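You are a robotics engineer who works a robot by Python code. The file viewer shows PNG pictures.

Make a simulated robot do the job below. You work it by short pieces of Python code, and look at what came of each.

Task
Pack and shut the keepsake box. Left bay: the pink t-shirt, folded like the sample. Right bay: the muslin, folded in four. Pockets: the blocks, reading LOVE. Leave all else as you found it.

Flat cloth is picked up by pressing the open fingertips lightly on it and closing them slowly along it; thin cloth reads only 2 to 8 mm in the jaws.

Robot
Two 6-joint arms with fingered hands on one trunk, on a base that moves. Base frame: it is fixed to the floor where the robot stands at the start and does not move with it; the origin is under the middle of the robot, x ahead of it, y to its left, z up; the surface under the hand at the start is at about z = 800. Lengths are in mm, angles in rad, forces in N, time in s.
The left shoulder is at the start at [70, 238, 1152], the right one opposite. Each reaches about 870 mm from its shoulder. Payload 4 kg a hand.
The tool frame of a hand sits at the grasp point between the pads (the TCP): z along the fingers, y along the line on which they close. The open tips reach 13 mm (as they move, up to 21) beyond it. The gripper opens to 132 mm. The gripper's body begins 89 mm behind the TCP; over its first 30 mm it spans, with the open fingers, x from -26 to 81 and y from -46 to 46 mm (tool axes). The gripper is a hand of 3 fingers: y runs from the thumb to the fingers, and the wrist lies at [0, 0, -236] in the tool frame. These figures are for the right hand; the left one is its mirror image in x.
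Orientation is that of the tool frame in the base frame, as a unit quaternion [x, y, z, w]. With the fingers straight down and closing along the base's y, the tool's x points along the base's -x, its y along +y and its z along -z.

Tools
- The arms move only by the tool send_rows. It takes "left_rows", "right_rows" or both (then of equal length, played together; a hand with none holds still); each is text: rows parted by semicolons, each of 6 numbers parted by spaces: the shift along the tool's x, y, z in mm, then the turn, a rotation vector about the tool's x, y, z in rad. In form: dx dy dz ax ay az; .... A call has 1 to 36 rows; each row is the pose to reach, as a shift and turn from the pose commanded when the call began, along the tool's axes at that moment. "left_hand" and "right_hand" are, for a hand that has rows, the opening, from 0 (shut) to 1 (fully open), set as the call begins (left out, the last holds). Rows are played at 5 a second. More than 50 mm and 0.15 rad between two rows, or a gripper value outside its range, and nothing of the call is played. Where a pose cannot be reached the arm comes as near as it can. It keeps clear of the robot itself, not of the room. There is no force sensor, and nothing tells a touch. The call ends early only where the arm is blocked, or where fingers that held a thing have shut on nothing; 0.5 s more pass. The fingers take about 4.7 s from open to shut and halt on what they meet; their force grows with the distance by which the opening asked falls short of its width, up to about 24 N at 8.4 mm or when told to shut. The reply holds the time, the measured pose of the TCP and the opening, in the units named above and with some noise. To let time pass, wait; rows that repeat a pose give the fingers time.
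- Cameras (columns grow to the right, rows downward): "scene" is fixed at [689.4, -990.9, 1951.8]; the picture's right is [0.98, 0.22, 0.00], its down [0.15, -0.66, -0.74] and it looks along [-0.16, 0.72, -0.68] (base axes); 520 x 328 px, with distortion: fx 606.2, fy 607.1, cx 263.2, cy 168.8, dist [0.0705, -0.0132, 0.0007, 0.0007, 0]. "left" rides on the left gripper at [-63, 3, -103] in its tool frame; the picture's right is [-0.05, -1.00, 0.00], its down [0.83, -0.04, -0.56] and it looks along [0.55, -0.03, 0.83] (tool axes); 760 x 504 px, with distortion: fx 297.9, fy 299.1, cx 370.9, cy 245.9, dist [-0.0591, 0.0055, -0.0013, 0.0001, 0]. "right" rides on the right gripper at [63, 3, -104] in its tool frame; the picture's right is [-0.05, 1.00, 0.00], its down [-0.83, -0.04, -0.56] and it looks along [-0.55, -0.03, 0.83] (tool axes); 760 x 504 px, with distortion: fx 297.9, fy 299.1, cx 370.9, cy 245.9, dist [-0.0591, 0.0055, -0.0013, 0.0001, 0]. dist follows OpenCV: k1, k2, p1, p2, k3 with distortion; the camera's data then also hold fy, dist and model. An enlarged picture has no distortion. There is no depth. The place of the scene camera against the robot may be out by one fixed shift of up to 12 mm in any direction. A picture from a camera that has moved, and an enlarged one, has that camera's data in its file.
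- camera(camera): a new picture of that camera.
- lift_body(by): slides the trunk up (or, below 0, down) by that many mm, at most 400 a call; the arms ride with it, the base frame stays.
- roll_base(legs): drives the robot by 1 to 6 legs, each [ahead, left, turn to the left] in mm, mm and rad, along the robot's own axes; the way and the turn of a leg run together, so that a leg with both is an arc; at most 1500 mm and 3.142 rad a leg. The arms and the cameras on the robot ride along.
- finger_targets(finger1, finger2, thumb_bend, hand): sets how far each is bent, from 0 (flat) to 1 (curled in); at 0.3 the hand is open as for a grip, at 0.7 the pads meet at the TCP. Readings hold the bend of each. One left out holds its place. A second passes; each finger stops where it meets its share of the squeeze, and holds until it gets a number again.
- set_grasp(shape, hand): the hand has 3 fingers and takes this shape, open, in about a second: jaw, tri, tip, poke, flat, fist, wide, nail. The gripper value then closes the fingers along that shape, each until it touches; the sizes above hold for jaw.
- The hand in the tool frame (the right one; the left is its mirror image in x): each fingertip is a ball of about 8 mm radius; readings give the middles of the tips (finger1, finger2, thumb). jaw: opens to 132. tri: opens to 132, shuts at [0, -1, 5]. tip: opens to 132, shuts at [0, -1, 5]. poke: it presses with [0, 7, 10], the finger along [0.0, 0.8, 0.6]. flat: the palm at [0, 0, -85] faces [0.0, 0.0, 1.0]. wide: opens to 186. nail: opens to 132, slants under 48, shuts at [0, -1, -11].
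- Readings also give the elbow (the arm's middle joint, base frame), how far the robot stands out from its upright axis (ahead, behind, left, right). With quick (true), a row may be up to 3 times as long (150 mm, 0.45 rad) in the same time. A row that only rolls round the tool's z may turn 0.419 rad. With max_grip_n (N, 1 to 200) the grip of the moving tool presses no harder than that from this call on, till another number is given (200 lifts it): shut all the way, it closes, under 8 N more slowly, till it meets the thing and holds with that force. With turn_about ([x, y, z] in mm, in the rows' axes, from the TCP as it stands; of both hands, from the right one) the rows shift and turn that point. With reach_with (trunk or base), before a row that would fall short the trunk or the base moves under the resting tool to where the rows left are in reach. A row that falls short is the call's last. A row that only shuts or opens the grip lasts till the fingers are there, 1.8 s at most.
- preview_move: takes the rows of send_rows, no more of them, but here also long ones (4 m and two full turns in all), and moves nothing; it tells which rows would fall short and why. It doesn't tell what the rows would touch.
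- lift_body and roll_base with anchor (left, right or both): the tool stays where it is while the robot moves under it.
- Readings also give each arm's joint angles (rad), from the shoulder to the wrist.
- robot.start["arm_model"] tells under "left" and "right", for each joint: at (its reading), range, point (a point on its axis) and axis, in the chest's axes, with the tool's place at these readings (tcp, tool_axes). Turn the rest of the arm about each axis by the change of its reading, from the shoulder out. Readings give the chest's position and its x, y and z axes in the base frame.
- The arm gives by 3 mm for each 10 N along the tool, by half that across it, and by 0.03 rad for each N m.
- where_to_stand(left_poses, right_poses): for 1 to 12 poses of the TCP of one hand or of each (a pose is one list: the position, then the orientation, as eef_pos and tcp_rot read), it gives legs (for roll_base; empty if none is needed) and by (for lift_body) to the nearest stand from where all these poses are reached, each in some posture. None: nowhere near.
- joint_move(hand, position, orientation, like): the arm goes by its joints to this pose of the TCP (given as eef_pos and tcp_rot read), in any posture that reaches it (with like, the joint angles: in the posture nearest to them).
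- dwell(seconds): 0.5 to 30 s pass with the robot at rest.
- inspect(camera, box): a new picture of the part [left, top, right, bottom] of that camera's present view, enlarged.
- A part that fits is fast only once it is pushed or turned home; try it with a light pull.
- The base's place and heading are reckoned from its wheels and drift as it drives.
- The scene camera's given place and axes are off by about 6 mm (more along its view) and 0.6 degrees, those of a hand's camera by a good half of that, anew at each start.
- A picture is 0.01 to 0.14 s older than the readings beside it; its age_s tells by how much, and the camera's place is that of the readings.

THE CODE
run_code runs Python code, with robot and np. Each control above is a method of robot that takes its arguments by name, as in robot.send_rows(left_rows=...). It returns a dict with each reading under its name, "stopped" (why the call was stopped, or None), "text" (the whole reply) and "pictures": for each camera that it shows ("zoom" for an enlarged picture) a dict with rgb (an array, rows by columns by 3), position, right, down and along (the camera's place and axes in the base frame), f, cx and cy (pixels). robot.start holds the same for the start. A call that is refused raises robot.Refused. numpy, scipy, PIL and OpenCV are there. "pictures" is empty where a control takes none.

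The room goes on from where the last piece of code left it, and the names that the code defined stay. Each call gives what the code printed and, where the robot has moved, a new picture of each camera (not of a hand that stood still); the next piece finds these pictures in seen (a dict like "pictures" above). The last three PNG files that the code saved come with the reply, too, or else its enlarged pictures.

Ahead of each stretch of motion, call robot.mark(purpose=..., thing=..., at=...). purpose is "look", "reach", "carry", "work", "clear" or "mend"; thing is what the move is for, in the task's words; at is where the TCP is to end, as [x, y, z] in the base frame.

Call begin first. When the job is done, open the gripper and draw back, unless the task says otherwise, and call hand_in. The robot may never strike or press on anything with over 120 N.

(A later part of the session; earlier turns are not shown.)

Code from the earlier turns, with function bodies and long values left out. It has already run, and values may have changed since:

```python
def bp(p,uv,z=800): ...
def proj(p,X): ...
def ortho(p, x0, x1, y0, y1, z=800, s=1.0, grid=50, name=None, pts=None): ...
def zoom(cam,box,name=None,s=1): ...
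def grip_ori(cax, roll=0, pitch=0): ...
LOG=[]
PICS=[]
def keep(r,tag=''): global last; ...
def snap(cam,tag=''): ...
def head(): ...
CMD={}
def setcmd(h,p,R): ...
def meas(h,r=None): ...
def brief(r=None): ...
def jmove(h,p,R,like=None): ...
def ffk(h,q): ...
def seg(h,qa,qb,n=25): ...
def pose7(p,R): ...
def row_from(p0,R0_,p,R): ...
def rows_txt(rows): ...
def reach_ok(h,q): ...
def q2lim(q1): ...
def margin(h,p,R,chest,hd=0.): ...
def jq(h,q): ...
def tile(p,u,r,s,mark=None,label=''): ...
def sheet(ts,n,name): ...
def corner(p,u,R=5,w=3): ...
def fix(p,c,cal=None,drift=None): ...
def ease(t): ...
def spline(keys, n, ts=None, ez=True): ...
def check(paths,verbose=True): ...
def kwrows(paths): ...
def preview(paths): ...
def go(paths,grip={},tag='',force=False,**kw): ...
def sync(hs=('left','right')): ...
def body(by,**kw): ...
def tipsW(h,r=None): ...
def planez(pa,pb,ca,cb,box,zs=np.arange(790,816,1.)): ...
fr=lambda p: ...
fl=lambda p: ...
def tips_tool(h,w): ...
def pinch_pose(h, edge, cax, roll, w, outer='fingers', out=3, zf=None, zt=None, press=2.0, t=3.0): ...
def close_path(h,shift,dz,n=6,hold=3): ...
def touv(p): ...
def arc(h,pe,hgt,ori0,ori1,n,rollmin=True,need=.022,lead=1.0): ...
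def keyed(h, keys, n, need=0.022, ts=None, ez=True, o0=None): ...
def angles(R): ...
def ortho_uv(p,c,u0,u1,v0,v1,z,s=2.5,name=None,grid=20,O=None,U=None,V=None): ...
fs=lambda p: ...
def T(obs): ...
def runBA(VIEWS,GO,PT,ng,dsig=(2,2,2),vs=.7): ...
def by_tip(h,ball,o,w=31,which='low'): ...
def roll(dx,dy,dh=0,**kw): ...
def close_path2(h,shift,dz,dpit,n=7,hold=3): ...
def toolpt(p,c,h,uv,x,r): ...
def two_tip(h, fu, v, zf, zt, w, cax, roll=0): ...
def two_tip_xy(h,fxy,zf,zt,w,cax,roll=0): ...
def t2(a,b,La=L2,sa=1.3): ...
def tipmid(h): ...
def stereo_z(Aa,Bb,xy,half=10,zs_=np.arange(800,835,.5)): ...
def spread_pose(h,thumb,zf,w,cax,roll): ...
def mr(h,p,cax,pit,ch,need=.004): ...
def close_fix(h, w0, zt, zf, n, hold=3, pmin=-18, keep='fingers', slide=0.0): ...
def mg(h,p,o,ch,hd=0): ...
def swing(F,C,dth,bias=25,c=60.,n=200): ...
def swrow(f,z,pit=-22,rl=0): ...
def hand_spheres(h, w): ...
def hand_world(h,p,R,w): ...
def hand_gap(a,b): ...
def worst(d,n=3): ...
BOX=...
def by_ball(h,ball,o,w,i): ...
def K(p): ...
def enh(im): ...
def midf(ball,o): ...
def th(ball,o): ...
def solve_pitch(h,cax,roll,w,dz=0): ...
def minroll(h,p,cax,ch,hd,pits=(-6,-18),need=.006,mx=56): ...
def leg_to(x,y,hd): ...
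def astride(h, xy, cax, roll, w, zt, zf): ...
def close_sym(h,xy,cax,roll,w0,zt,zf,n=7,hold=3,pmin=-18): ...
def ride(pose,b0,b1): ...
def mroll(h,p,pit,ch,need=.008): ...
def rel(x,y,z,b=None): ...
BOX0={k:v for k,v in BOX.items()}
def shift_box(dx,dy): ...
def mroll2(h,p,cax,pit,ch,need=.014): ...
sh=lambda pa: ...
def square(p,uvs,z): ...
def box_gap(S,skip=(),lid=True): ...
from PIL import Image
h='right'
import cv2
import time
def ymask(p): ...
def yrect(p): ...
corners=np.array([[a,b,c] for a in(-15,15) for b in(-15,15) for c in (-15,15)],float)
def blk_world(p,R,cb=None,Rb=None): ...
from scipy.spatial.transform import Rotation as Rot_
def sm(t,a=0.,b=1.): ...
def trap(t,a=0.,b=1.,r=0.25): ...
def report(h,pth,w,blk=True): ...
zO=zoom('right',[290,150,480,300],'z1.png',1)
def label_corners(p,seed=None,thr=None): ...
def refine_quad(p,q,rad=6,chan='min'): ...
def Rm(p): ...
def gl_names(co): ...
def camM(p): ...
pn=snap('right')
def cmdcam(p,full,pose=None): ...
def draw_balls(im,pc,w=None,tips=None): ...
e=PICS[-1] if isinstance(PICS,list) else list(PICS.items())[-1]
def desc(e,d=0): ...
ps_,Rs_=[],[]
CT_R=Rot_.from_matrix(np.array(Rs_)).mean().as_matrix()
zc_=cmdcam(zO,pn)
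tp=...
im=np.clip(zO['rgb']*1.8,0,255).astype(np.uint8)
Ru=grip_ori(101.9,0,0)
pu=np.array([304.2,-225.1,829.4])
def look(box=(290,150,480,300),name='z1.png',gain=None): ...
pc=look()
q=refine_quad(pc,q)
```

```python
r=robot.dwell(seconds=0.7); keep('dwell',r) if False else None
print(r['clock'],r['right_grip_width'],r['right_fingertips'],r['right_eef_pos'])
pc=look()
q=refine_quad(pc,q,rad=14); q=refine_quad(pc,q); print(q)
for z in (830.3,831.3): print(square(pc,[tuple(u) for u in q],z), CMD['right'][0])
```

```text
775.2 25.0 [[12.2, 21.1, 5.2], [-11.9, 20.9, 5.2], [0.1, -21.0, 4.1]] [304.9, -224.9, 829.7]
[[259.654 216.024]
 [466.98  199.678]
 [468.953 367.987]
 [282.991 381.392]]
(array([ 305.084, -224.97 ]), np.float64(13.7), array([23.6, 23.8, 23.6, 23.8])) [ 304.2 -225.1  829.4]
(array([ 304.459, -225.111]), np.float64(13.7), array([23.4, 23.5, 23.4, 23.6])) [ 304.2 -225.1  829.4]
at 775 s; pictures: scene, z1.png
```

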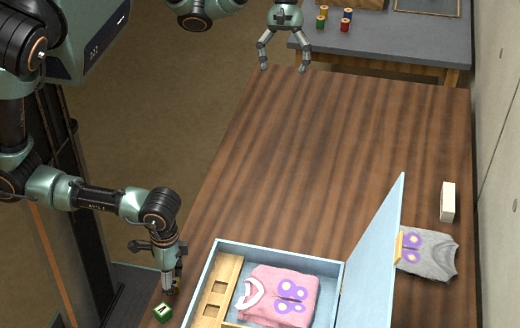

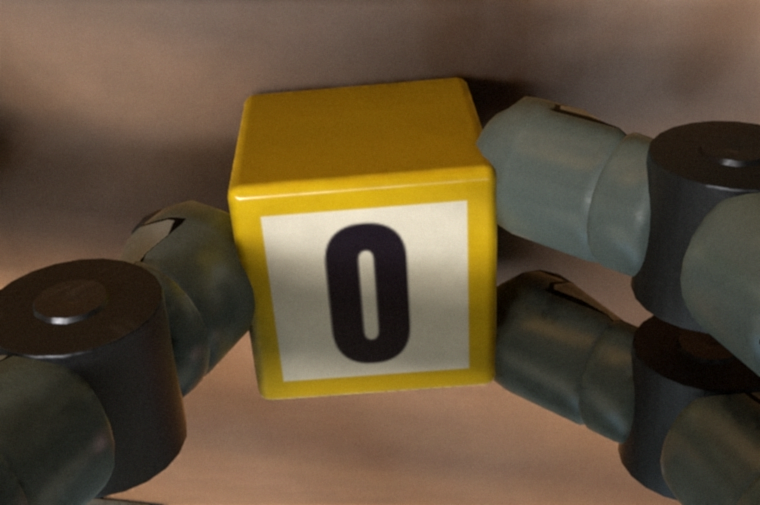

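```python
from scipy.optimize import least_squares
LAB=23.27
def Rz_(a): 
    a=np.radians(a); return np.array([[np.cos(a),-np.sin(a),0],[np.sin(a),np.cos(a),0],[0,0,1]])
def fit_label(pc,q,c0,yaw0,wt=0.5):
    """pose of the cube (centre, rotation; commanded world frame) from the label corners; weak prior on tilt"""
    Lc=np.array([[a,b,15] for a,b in ((-1,-1),(-1,1),(1,1),(1,-1))],float)*[LAB/2,LAB/2,1]
    U0=np.array([np.array(proj(pc,c0+Rz_(yaw0)@v)).ravel() for v in Lc]); idx=[int(np.argmin(np.linalg.norm(q-u,axis=1))) for u in U0]; qq=q[idx]
    def f_(x):
        Rb=Rot_.from_rotvec(x[3:]).as_matrix()@Rz_(yaw0)
        return np.r_[np.ravel([np.array(proj(pc,x[:3]+Rb@v)).ravel()-u for v,u in zip(Lc,qq)]),wt*np.degrees(x[3:5])]
    s_=least_squares(f_,np.r_[c0,0,0,0],x_scale=[1,1,1,.01,.01,.01]); x=s_.x
    Rb=Rot_.from_rotvec(x[3:]).as_matrix()@Rz_(yaw0)
    print('cube',np.round(x[:3],2),'tilt',np.round(np.degrees(x[3:5]),2),'yaw',round(yaw0+np.degrees(x[5]),2),'res',np.round(np.abs(s_.fun[:8]).max(),2))
    return x[:3],Rb
def draw_cube(im,pc,c,Rb,col=(255,0,0),s=1):
    V_=[np.array(proj(pc,c+Rb@v)).ravel()*s+(s-1)/2 for v in corners]
    for i in range(8):
        for j in range(i):
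            if np.sum(corners[i]!=corners[j])==1: cv2.line(im,tuple(int(round(a*16)) for a in V_[i]),tuple(int(round(a*16)) for a in V_[j]),col,1,cv2.LINE_AA,4)
def big(pc,s=2,g=None):
    a=pc['rgb'].astype(float); g=g or min(2.2,200/np.percentile(a,98))
    return np.array(Image.fromarray(np.clip(a*g,0,255).astype(np.uint8)).resize((a.shape[1]*s,a.shape[0]*s),Image.LANCZOS))
cB,RB=fit_label(pc,q,np.array([304.2,-225.1,816.5]),13.7,wt=0.2)
cb_tool=CMD[h][1].T@(cB-CMD[h][0]); Rb_tool=CMD[h][1].T@RB; print(cb_tool)
im=big(pc); draw_cube(im,pc,cB,RB,s=2); Image.fromarray(im).save('z1.png')
POCK={'L':(412,-213),'O':(412,-278),'V':(412,-343),'E':(412,-408)}
def carry(p0,c0,p1,c1,n,ztop=912,a=0.2,b=0.78):
    out=[]
    for i in range(1,n+1):
        t=i/n; s=sm(t,a,b)
        z=p0[2]+(ztop-p0[2])*sm(t,0,0.42)+(p1[2]-ztop)*sm(t,0.64,1.0)
        out.append((np.array([*(p0[:2]+(p1[:2]-p0[:2])*s),z]),grip_ori(c0+(c1-c0)*trap(t,0.1,0.85),0,0)))
    return out
def blk_gap(pth):
    gs=[]
    for p,R in pth:
        W_=blk_world(p,R); lo_,hi_=W_.min(0),W_.max(0); g_=[]
        for k in ('front','right','left','div','rail'):
            B_=np.array(BOX[k],float); d_=np.maximum(np.maximum(B_[:,0]-hi_,lo_-B_[:,1]),0); g_.append(np.linalg.norm(d_))
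        gs.append(min(g_))
    return np.round(gs)
ph=np.array([412,-278,866.])
pth=carry(CMD[h][0],101.9,ph,88.2,16); report(h,pth,26); print(blk_gap(pth))
```

```text
cube [ 304.34 -225.21  816.77] tilt [-0.14 -0.75] yaw 13.63 res 0.05
[-0.116 -0.138 12.628]
margin [0.18 0.18 0.19 0.19 0.22 0.19 0.18 0.18 0.18 0.19 0.2  0.22 0.26 0.29 0.32 0.33]
gap [48. 50. 52. 51. 49. 45. 38. 34. 35. 34. 34. 29. 21. 14. 12. 12.]
table [20. 32. 49. 68. 84. 95. 97. 97. 97. 97. 95. 87. 76. 64. 55. 51.]
blk [ 5. 18. 35. 53. 69. 80. 83. 83. 83. 83. 81. 73. 61. 50. 40. 37.]
max step 19.2 0.027
[50. 50. 50. 48. 40. 32. 23. 20. 20. 20. 19. 18. 16. 16. 16. 16.]
at 775 s; pictures: z1.png
```

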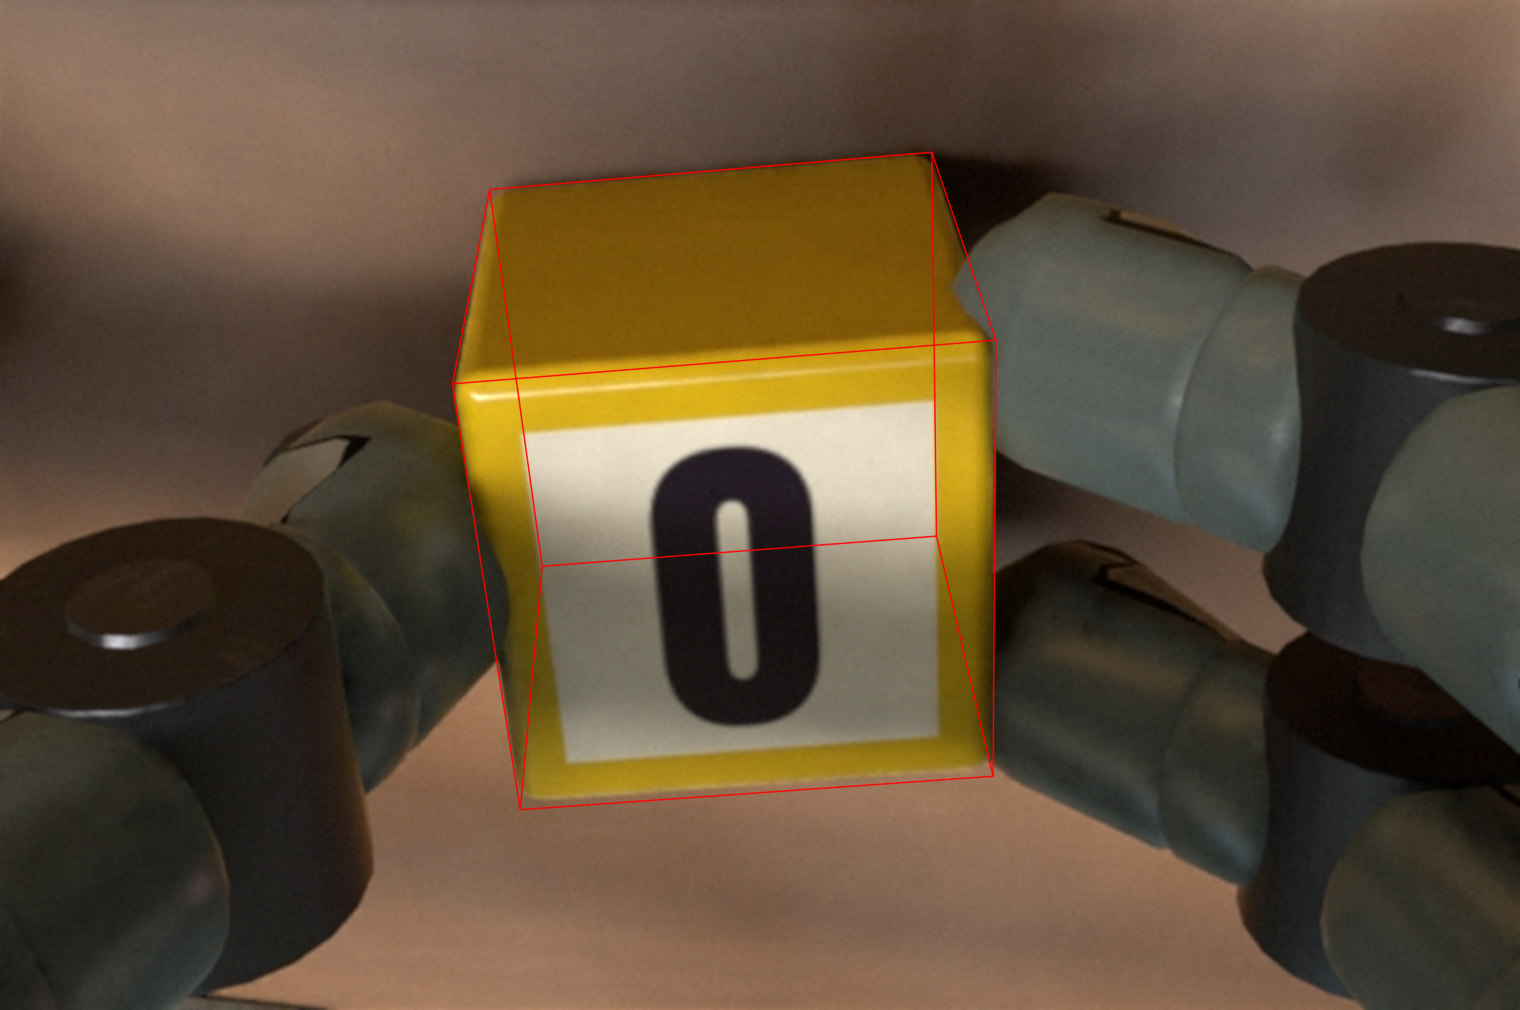

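```python
robot.mark(purpose="carry", thing="O block", at=[412,-278,835])
go({h:pth},tag='carry O')
pc=look()
full=snap('right'); fc=cmdcam(full,full)
ortho(fc,370,450,-380,-180,z=822,s=6,grid=10,name='o.png')
```

```text
right n 16 min margin 0.181 at 7 step 19.2 0.027
t 778.7 stopped None base [2.3, 20.4, -0.005] chest [5.5, 19.8, 1413.5]
  left [ 455.3  260.9 1121.4] w 80.7 err [ 0.  -1.2  0.3] [ 1. -1.  0.] q [0.281, 0.548, 0.0, 2.032, 1.133, -1.969, 0.508] tips [[-11.7, 47.8, 5.6], [11.9, 48.4, 4.2], [-0.4, -49.0, 5.1]]
  right [ 412.  -278.   865.9] w 25.0 err [ 0.   0.  -0.1] [-2.  0.  3.] q [-0.03, 0.195, 0.0, 1.71, 0.195, -1.676, -1.517] tips [[12.2, 21.2, 5.8], [-11.9, 20.9, 5.2], [0.1, -21.0, 4.1]]
at 779 s; pictures: scene, right, z1.png, o.png
```

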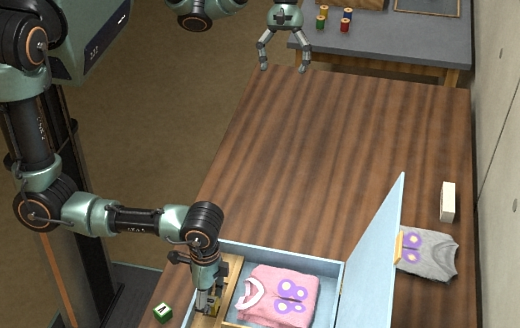

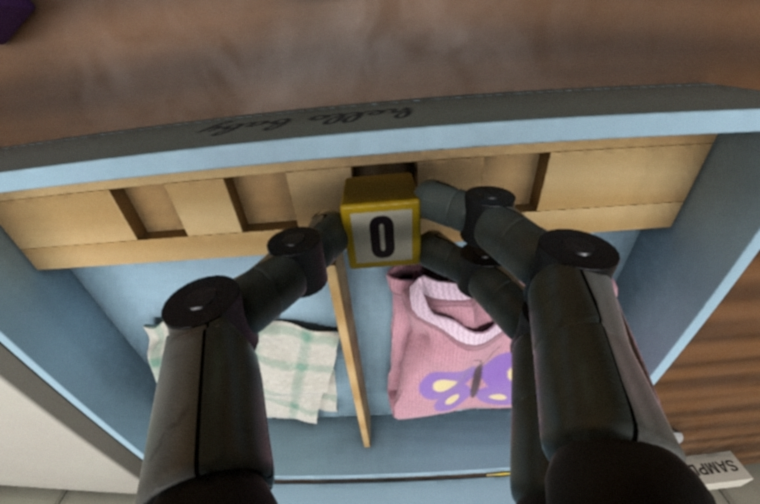

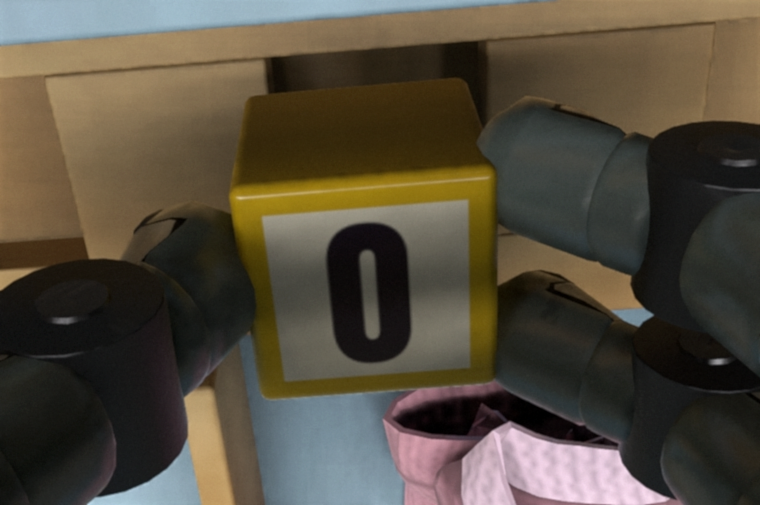

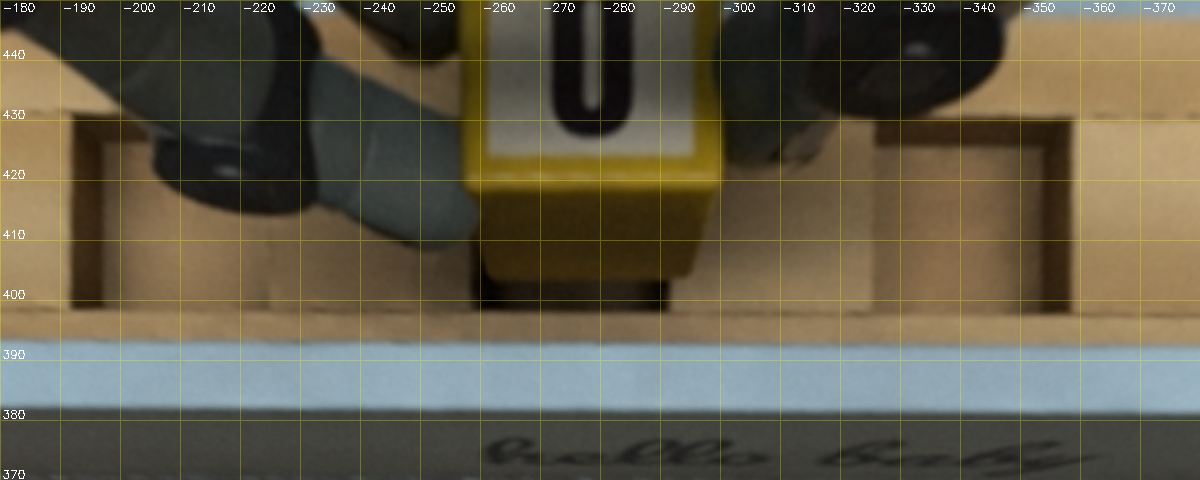

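```python
pw=look((200,120,570,260),'z2.png')
Image.fromarray(big(pw)).save('z2.png')
im=big(pc); q=refine_quad(pc,q)
cB,RB=fit_label(pc,q,CMD[h][0]+CMD[h][1]@cb_tool,-0.07,wt=0.2)
draw_cube(im,pc,cB,RB,s=2); Image.fromarray(im).save('z1.png')
```

```text
cube [ 412.13 -278.08  853.33] tilt [-0.6  -0.89] yaw -0.07 res 0.05
at 779 s; pictures: z2.png, z1.png
```

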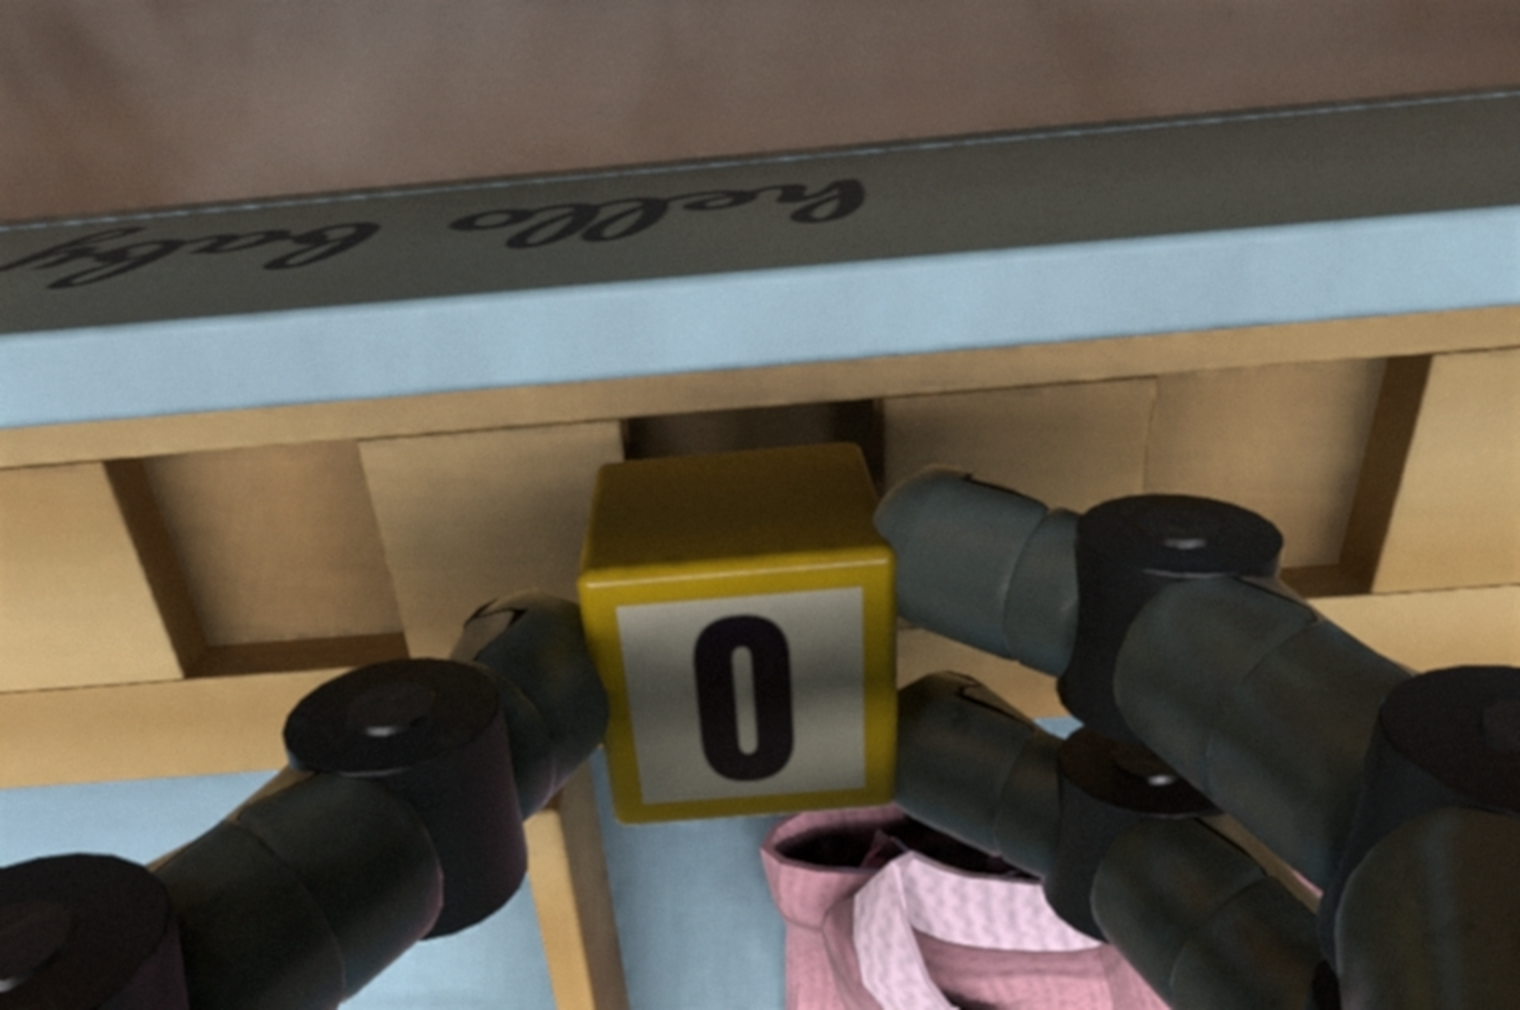

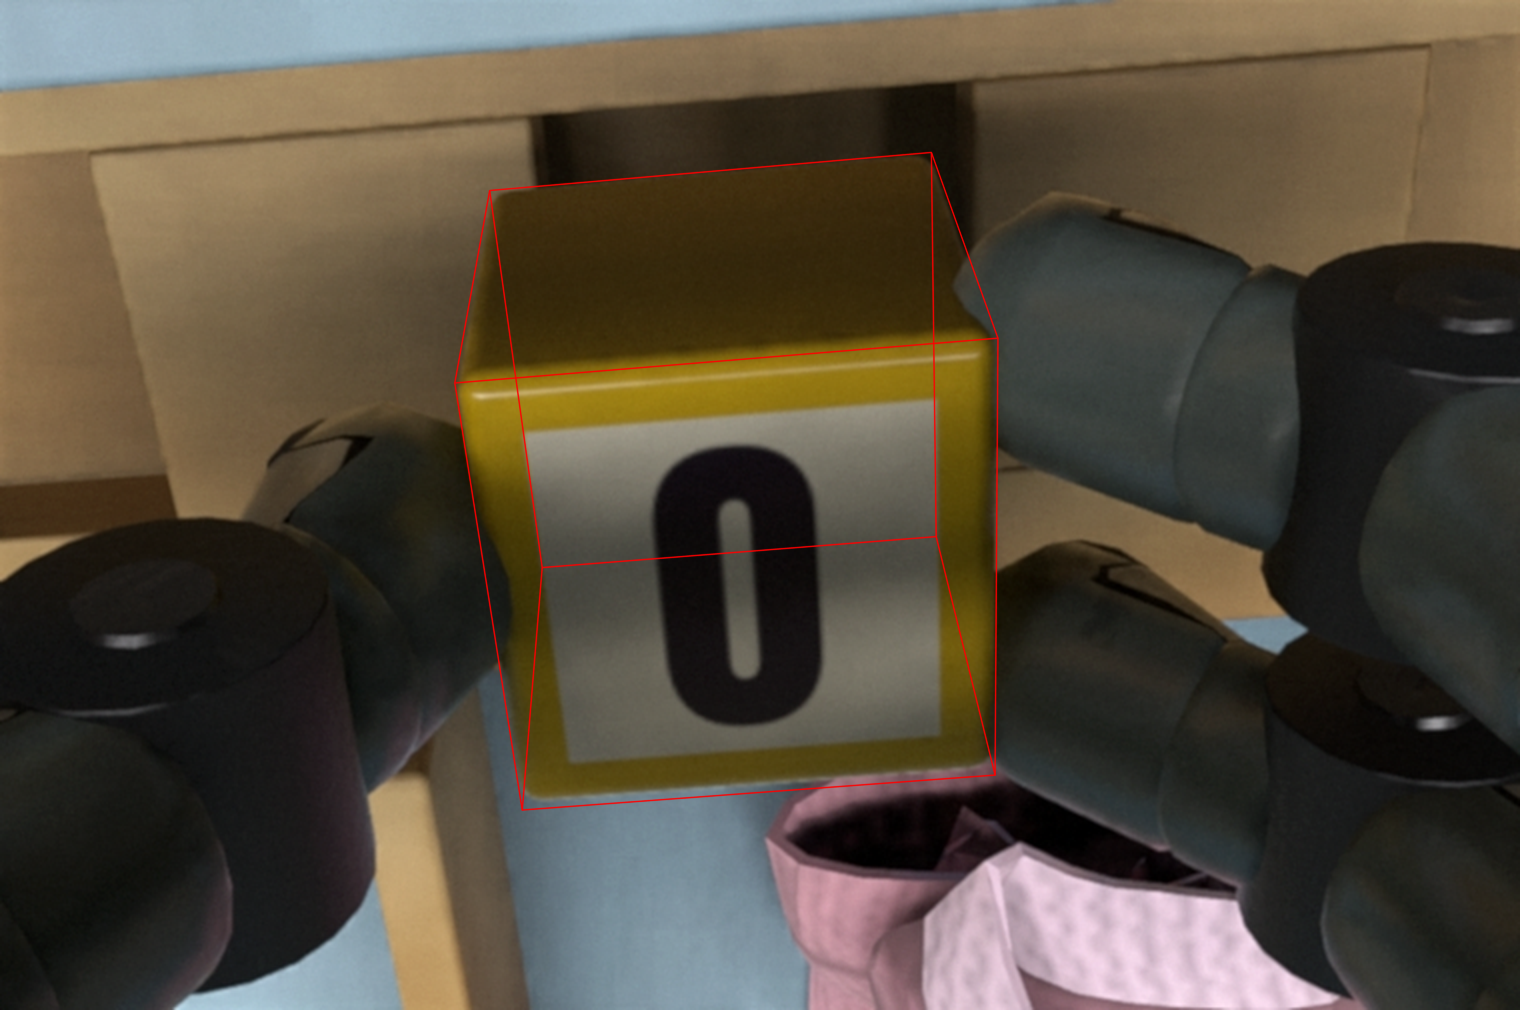

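```python
def b2(p,uv,z,s=2): return np.array(bp(p,((uv[0]-(s-1)/2)/s,(uv[1]-(s-1)/2)/s),z)).ravel()[:2]
pts={'Vnl':(104,461),'Vnr':(359,440),'Vfl':(185,679),'Onl':(621,420),'Onr':(884,398),'Lnl':(1156,377),'Lnr':(1433,354),'Lfr':(1371,593)}
for z in (825,826,827,828):
    W_={k:b2(pw,v,z) for k,v in pts.items()}
    print(z,{k:np.round(v,2).tolist() for k,v in W_.items()})
    print('   O near',b2(pc,(528,117),z),b2(pc,(974,82),z))
for z in (814,816,818): print(z,b2(pw,(207,645),z),b2(pw,(1339,563),z))
```

```text
825 {'Vnl': [396.8, -356.52], 'Vnr': [396.9, -323.87], 'Vfl': [429.01, -356.95], 'Onl': [397.2, -291.04], 'Onr': [397.25, -258.72], 'Lnl': [397.52, -225.97], 'Lnr': [397.6, -193.33], 'Lfr': [429.66, -193.37]}
   O near [ 397.054 -291.273] [ 397.282 -258.653]
826 {'Vnl': [396.46, -355.96], 'Vnr': [396.56, -323.54], 'Vfl': [428.45, -356.39], 'Onl': [396.86, -290.94], 'Onr': [396.91, -258.85], 'Lnl': [397.18, -226.33], 'Lnr': [397.25, -193.92], 'Lfr': [429.09, -193.96]}
   O near [ 396.713 -291.173] [ 396.939 -258.782]
827 {'Vnl': [396.12, -355.4], 'Vnr': [396.22, -323.21], 'Vfl': [427.88, -355.83], 'Onl': [396.51, -290.84], 'Onr': [396.57, -258.98], 'Lnl': [396.84, -226.69], 'Lnr': [396.91, -194.51], 'Lfr': [428.52, -194.54]}
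   O near [ 396.372 -291.074] [ 396.596 -258.911]
828 {'Vnl': [395.78, -354.84], 'Vnr': [395.88, -322.88], 'Vfl': [427.32, -355.27], 'Onl': [396.17, -290.75], 'Onr': [396.23, -259.1], 'Lnl': [396.49, -227.04], 'Lnr': [396.56, -195.09], 'Lfr': [427.95, -195.13]}
   O near [ 396.03  -290.974] [ 396.253 -259.04 ]
814 [ 429.727 -357.89 ] [ 430.625 -192.57 ]
816 [ 428.668 -356.838] [ 429.554 -193.67 ]
818 [ 427.608 -355.785] [ 428.483 -194.77 ]
at 779 s; pictures: none, as the robot has not moved
```

```python
BOX0['rail']=(BOX0['rail'][0],BOX0['rail'][1],(801,826)); shift_box(-2,-3)
POCK={'L':(413.2,-210.1),'O':(412.9,-275.0),'V':(412.5,-339.8),'E':(412.1,-404.7)}; ZR=825.8
Rp=grip_ori(87.95,0,0); pp_=np.array([412.55,-274.8,857.5])
p0=CMD[h][0]
go({h:[(np.array([412.4,-275.8,863.]),Rp),(pp_+[0,0,1.5],Rp),(pp_,Rp)]},tag='over pocket')
pc=look()
q=refine_quad(pc,q)
cB,RB=fit_label(pc,q,CMD[h][0]+CMD[h][1]@cb_tool,-0.3,wt=0.2); print('bottom',cB+RB@[0,0,-15])
def draw_pocket(im,pc,c,z=ZR,yaw=-0.33,s=2,col=(0,255,255),half=16.1):
    V_=[np.array(proj(pc,np.array([c[0],c[1],z])+Rz_(yaw)@np.array([a*half,b*half,0]))).ravel()*s+(s-1)/2 for a,b in ((-1,-1),(-1,1),(1,1),(1,-1))]
    for i in range(4): cv2.line(im,tuple(int(round(a*16)) for a in V_[i]),tuple(int(round(a*16)) for a in V_[i-1]),col,1,cv2.LINE_AA,4)
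im=big(pc,g=2.0); draw_cube(im,pc,cB,RB,s=2)
for k in POCK: draw_pocket(im,pc,POCK[k])
Image.fromarray(im).save('z1.png')
```

```text
right n 3 min margin 0.334 at 2 step 4.1 0.004
t 779.5 stopped None base [2.3, 20.4, -0.005] chest [5.5, 19.9, 1413.5]
  left [ 455.4  260.9 1121.4] w 80.7 err [ 0.1 -1.2  0.3] [ 1. -1.  0.] q [0.281, 0.548, 0.0, 2.032, 1.133, -1.969, 0.508] tips [[-11.7, 47.8, 5.6], [11.9, 48.4, 4.2], [-0.4, -49.0, 5.1]]
  right [ 413.3 -273.9  858. ] w 25.0 err [0.75 0.9  0.5 ] [ 0.  0. -0.] q [-0.026, 0.178, 0.0, 1.684, 0.178, -1.655, -1.515] tips [[12.2, 21.2, 5.8], [-11.9, 20.9, 5.2], [0.1, -21.0, 4.1]]
cube [ 412.69 -274.88  844.83] tilt [-0.59 -0.9 ] yaw -0.31 res 0.03
bottom [ 412.925 -275.03   829.831]
at 780 s; pictures: scene, right, z1.png
```

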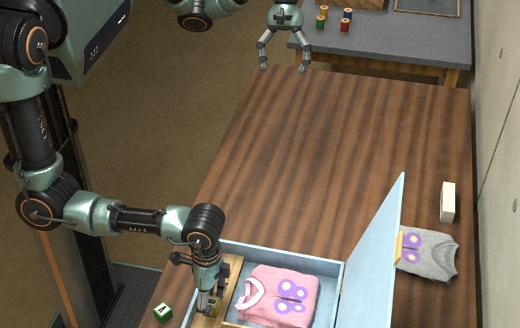

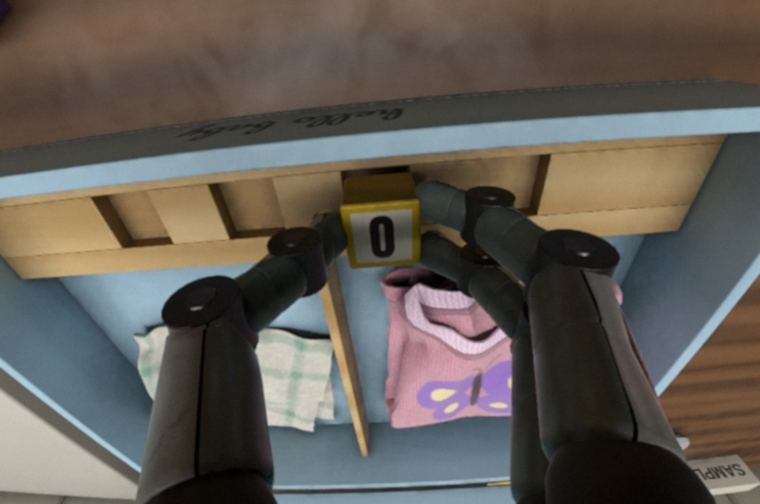

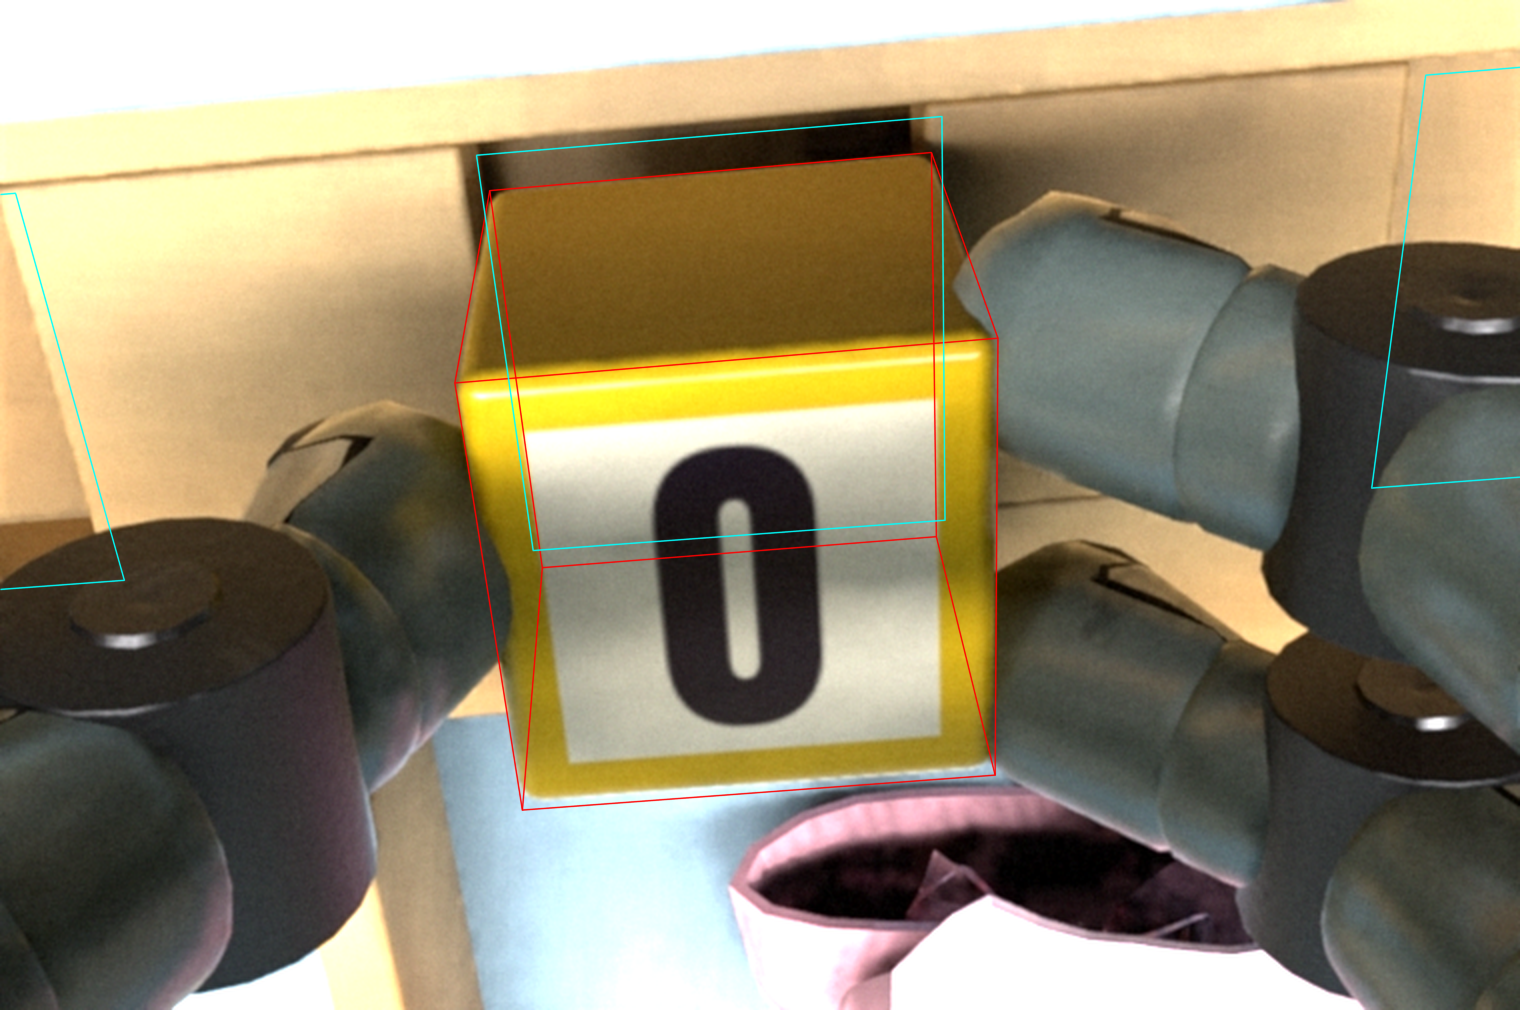

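```python
time.sleep(0.8)
pc=look()
print(pc.get('age_s'))
im=big(pc,g=1.7); draw_cube(im,pc,cB,RB,s=2)
for k in POCK: draw_pocket(im,pc,POCK[k])
Image.fromarray(im[:400,300:1100]).resize((1600,800),Image.LANCZOS).save('z1.png')
print(b2(pc,(457,145),ZR),b2(pc,(925,103),ZR))
```

```text
0.034
[ 395.896 -292.214] [ 395.877 -259.916]
at 780 s; pictures: z1.png
```

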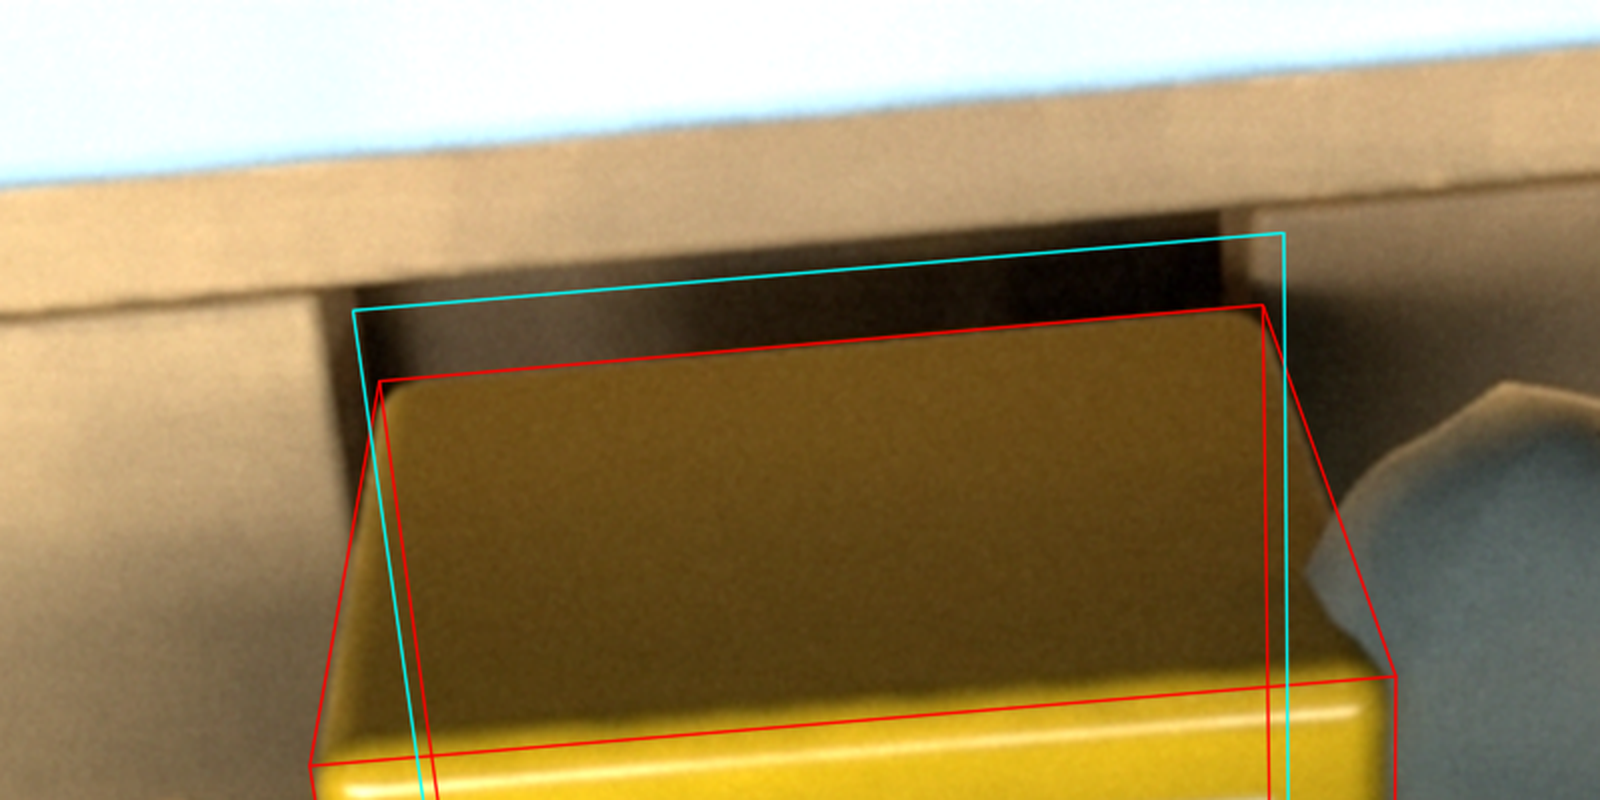

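```python
pp_=np.array([411.75,-275.6,855.0])
go({h:[(pp_+[0,0,1.0],Rp),(pp_,Rp)]},tag='mouth')
pc=look()
def mouth(pc,name='z1.png',g=1.7,crop=(300,0,1100,400)):
    c=CMD[h][0]+CMD[h][1]@cb_tool; Rb=CMD[h][1]@Rb_tool; bt=c+Rb@[0,0,-15]
    im=big(pc,g=g); draw_cube(im,pc,c,Rb,s=2); draw_pocket(im,pc,bt[:2])
    x0,y0,x1,y1=crop
    Image.fromarray(im[y0:y1,x0:x1]).resize((2*(x1-x0),2*(y1-y0)),Image.LANCZOS).save(name); print('bottom',bt); return bt
cb_tool=Rp.T@(cB-np.array([412.55,-274.8,857.5])); Rb_tool=Rp.T@RB
bt=mouth(pc)
```

```text
right n 2 min margin 0.336 at 1 step 1.9 0.0
t 780.2 stopped None base [2.3, 20.4, -0.005] chest [5.4, 19.7, 1413.5]
  left [ 455.2  260.8 1121.5] w 80.7 err [-0.1 -1.3  0.4] [ 1. -1.  0.] q [0.281, 0.548, 0.0, 2.032, 1.133, -1.969, 0.508] tips [[-11.7, 47.8, 5.6], [11.9, 48.4, 4.2], [-0.4, -49.0, 5.1]]
  right [ 411.8 -275.4  854.6] w 25.0 err [ 0.05  0.2  -0.4 ] [-2.  0. -0.] q [-0.03, 0.18, 0.0, 1.677, 0.18, -1.644, -1.517] tips [[12.2, 21.2, 5.8], [-11.9, 20.9, 5.2], [0.1, -21.0, 4.1]]
bottom [ 412.125 -275.83   827.331]
at 780 s; pictures: scene, right, z1.png
```

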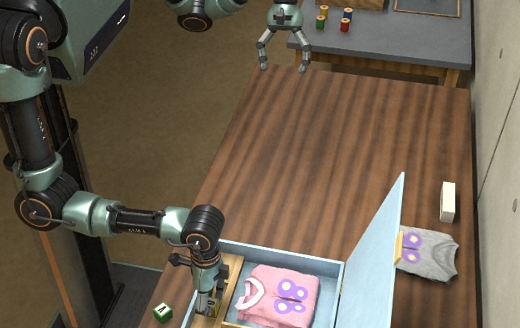

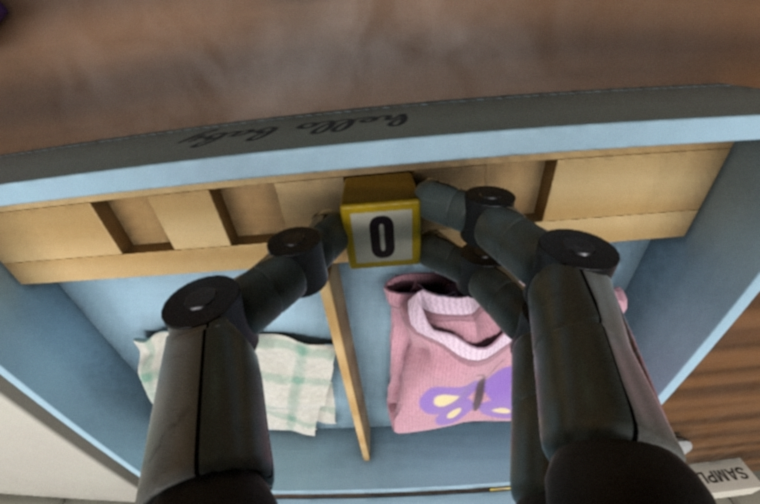

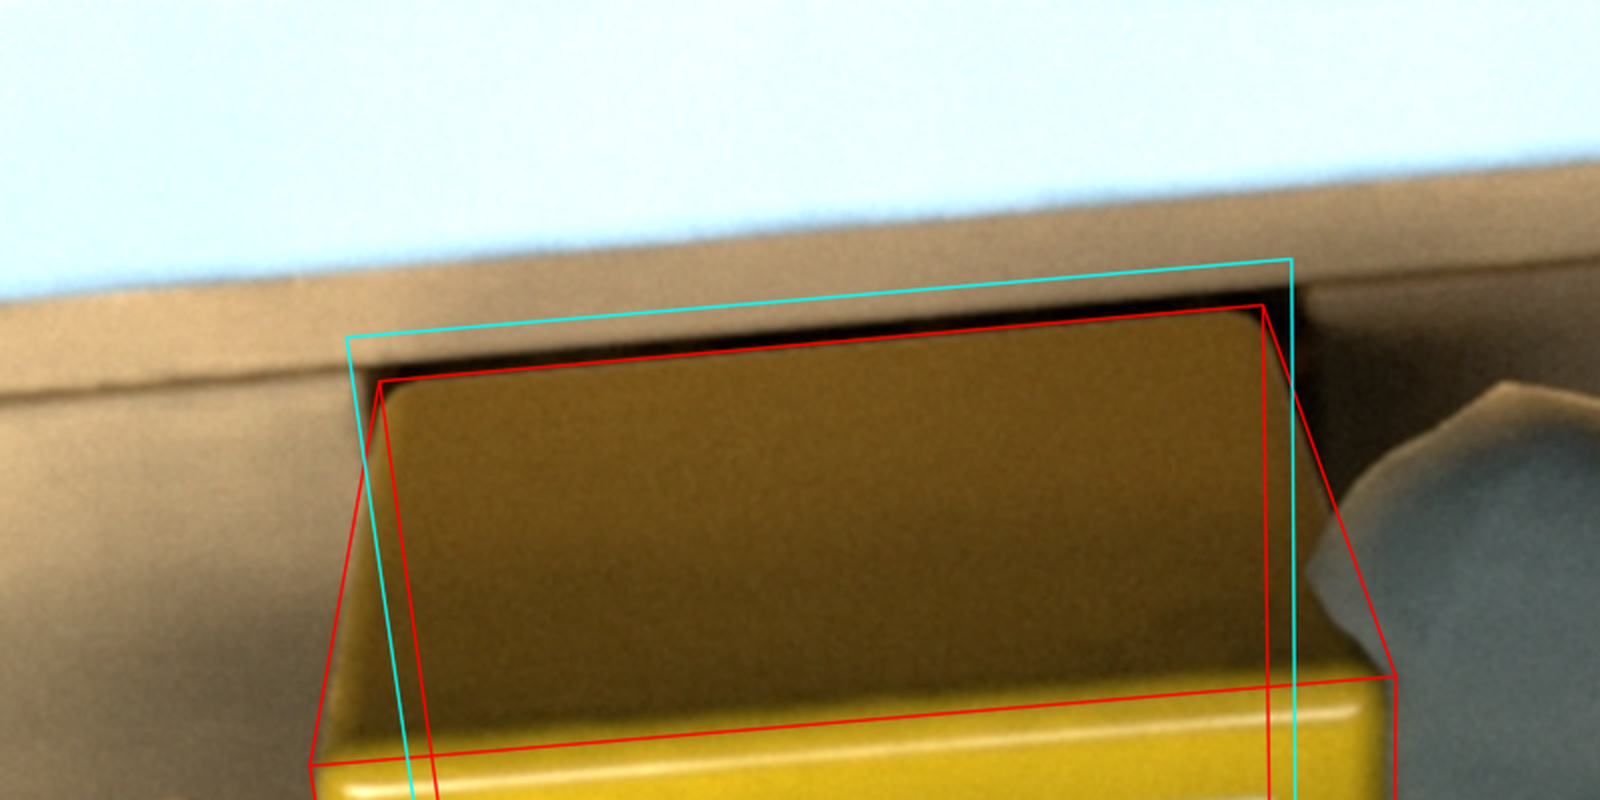

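```python
p1_=np.array([412.3,-275.25,850.0])
go({h:[(np.array([412.3,-275.25,854.4]),Rp),(np.array([412.3,-275.25,853.2]),Rp),(np.array([412.3,-275.25,851.6]),Rp),(p1_,Rp)]},tag='enter')
pc=look(); q=refine_quad(pc,q)
c_,R_=fit_label(pc,q,CMD[h][0]+CMD[h][1]@cb_tool,-0.3,wt=0.2); print('in hand',CMD[h][1].T@(c_-CMD[h][0]),cb_tool)
bt=mouth(pc)
```

```text
right n 4 min margin 0.331 at 3 step 1.6 0.0
t 781.3 stopped None base [2.3, 20.4, -0.005] chest [5.5, 19.8, 1413.5]
  left [ 455.3  260.9 1121.4] w 80.7 err [ 0.  -1.2  0.3] [ 1. -1.  0.] q [0.281, 0.548, 0.0, 2.032, 1.133, -1.969, 0.508] tips [[-11.7, 47.8, 5.6], [11.9, 48.4, 4.2], [-0.4, -49.0, 5.1]]
  right [ 412.6 -274.9  850.2] w 25.0 err [0.3  0.35 0.2 ] [-2.  0. -0.] q [-0.028, 0.176, 0.0, 1.662, 0.176, -1.63, -1.518] tips [[12.2, 21.2, 5.8], [-11.9, 20.9, 5.2], [0.1, -21.0, 4.1]]
cube [ 412.45 -275.34  837.31] tilt [-0.59 -0.89] yaw -0.32 res 0.04
in hand [-0.155 -0.08  12.691] [-0.142 -0.07  12.671]
bottom [ 412.675 -275.48   822.331]
at 781 s; pictures: scene, right, z1.png
```

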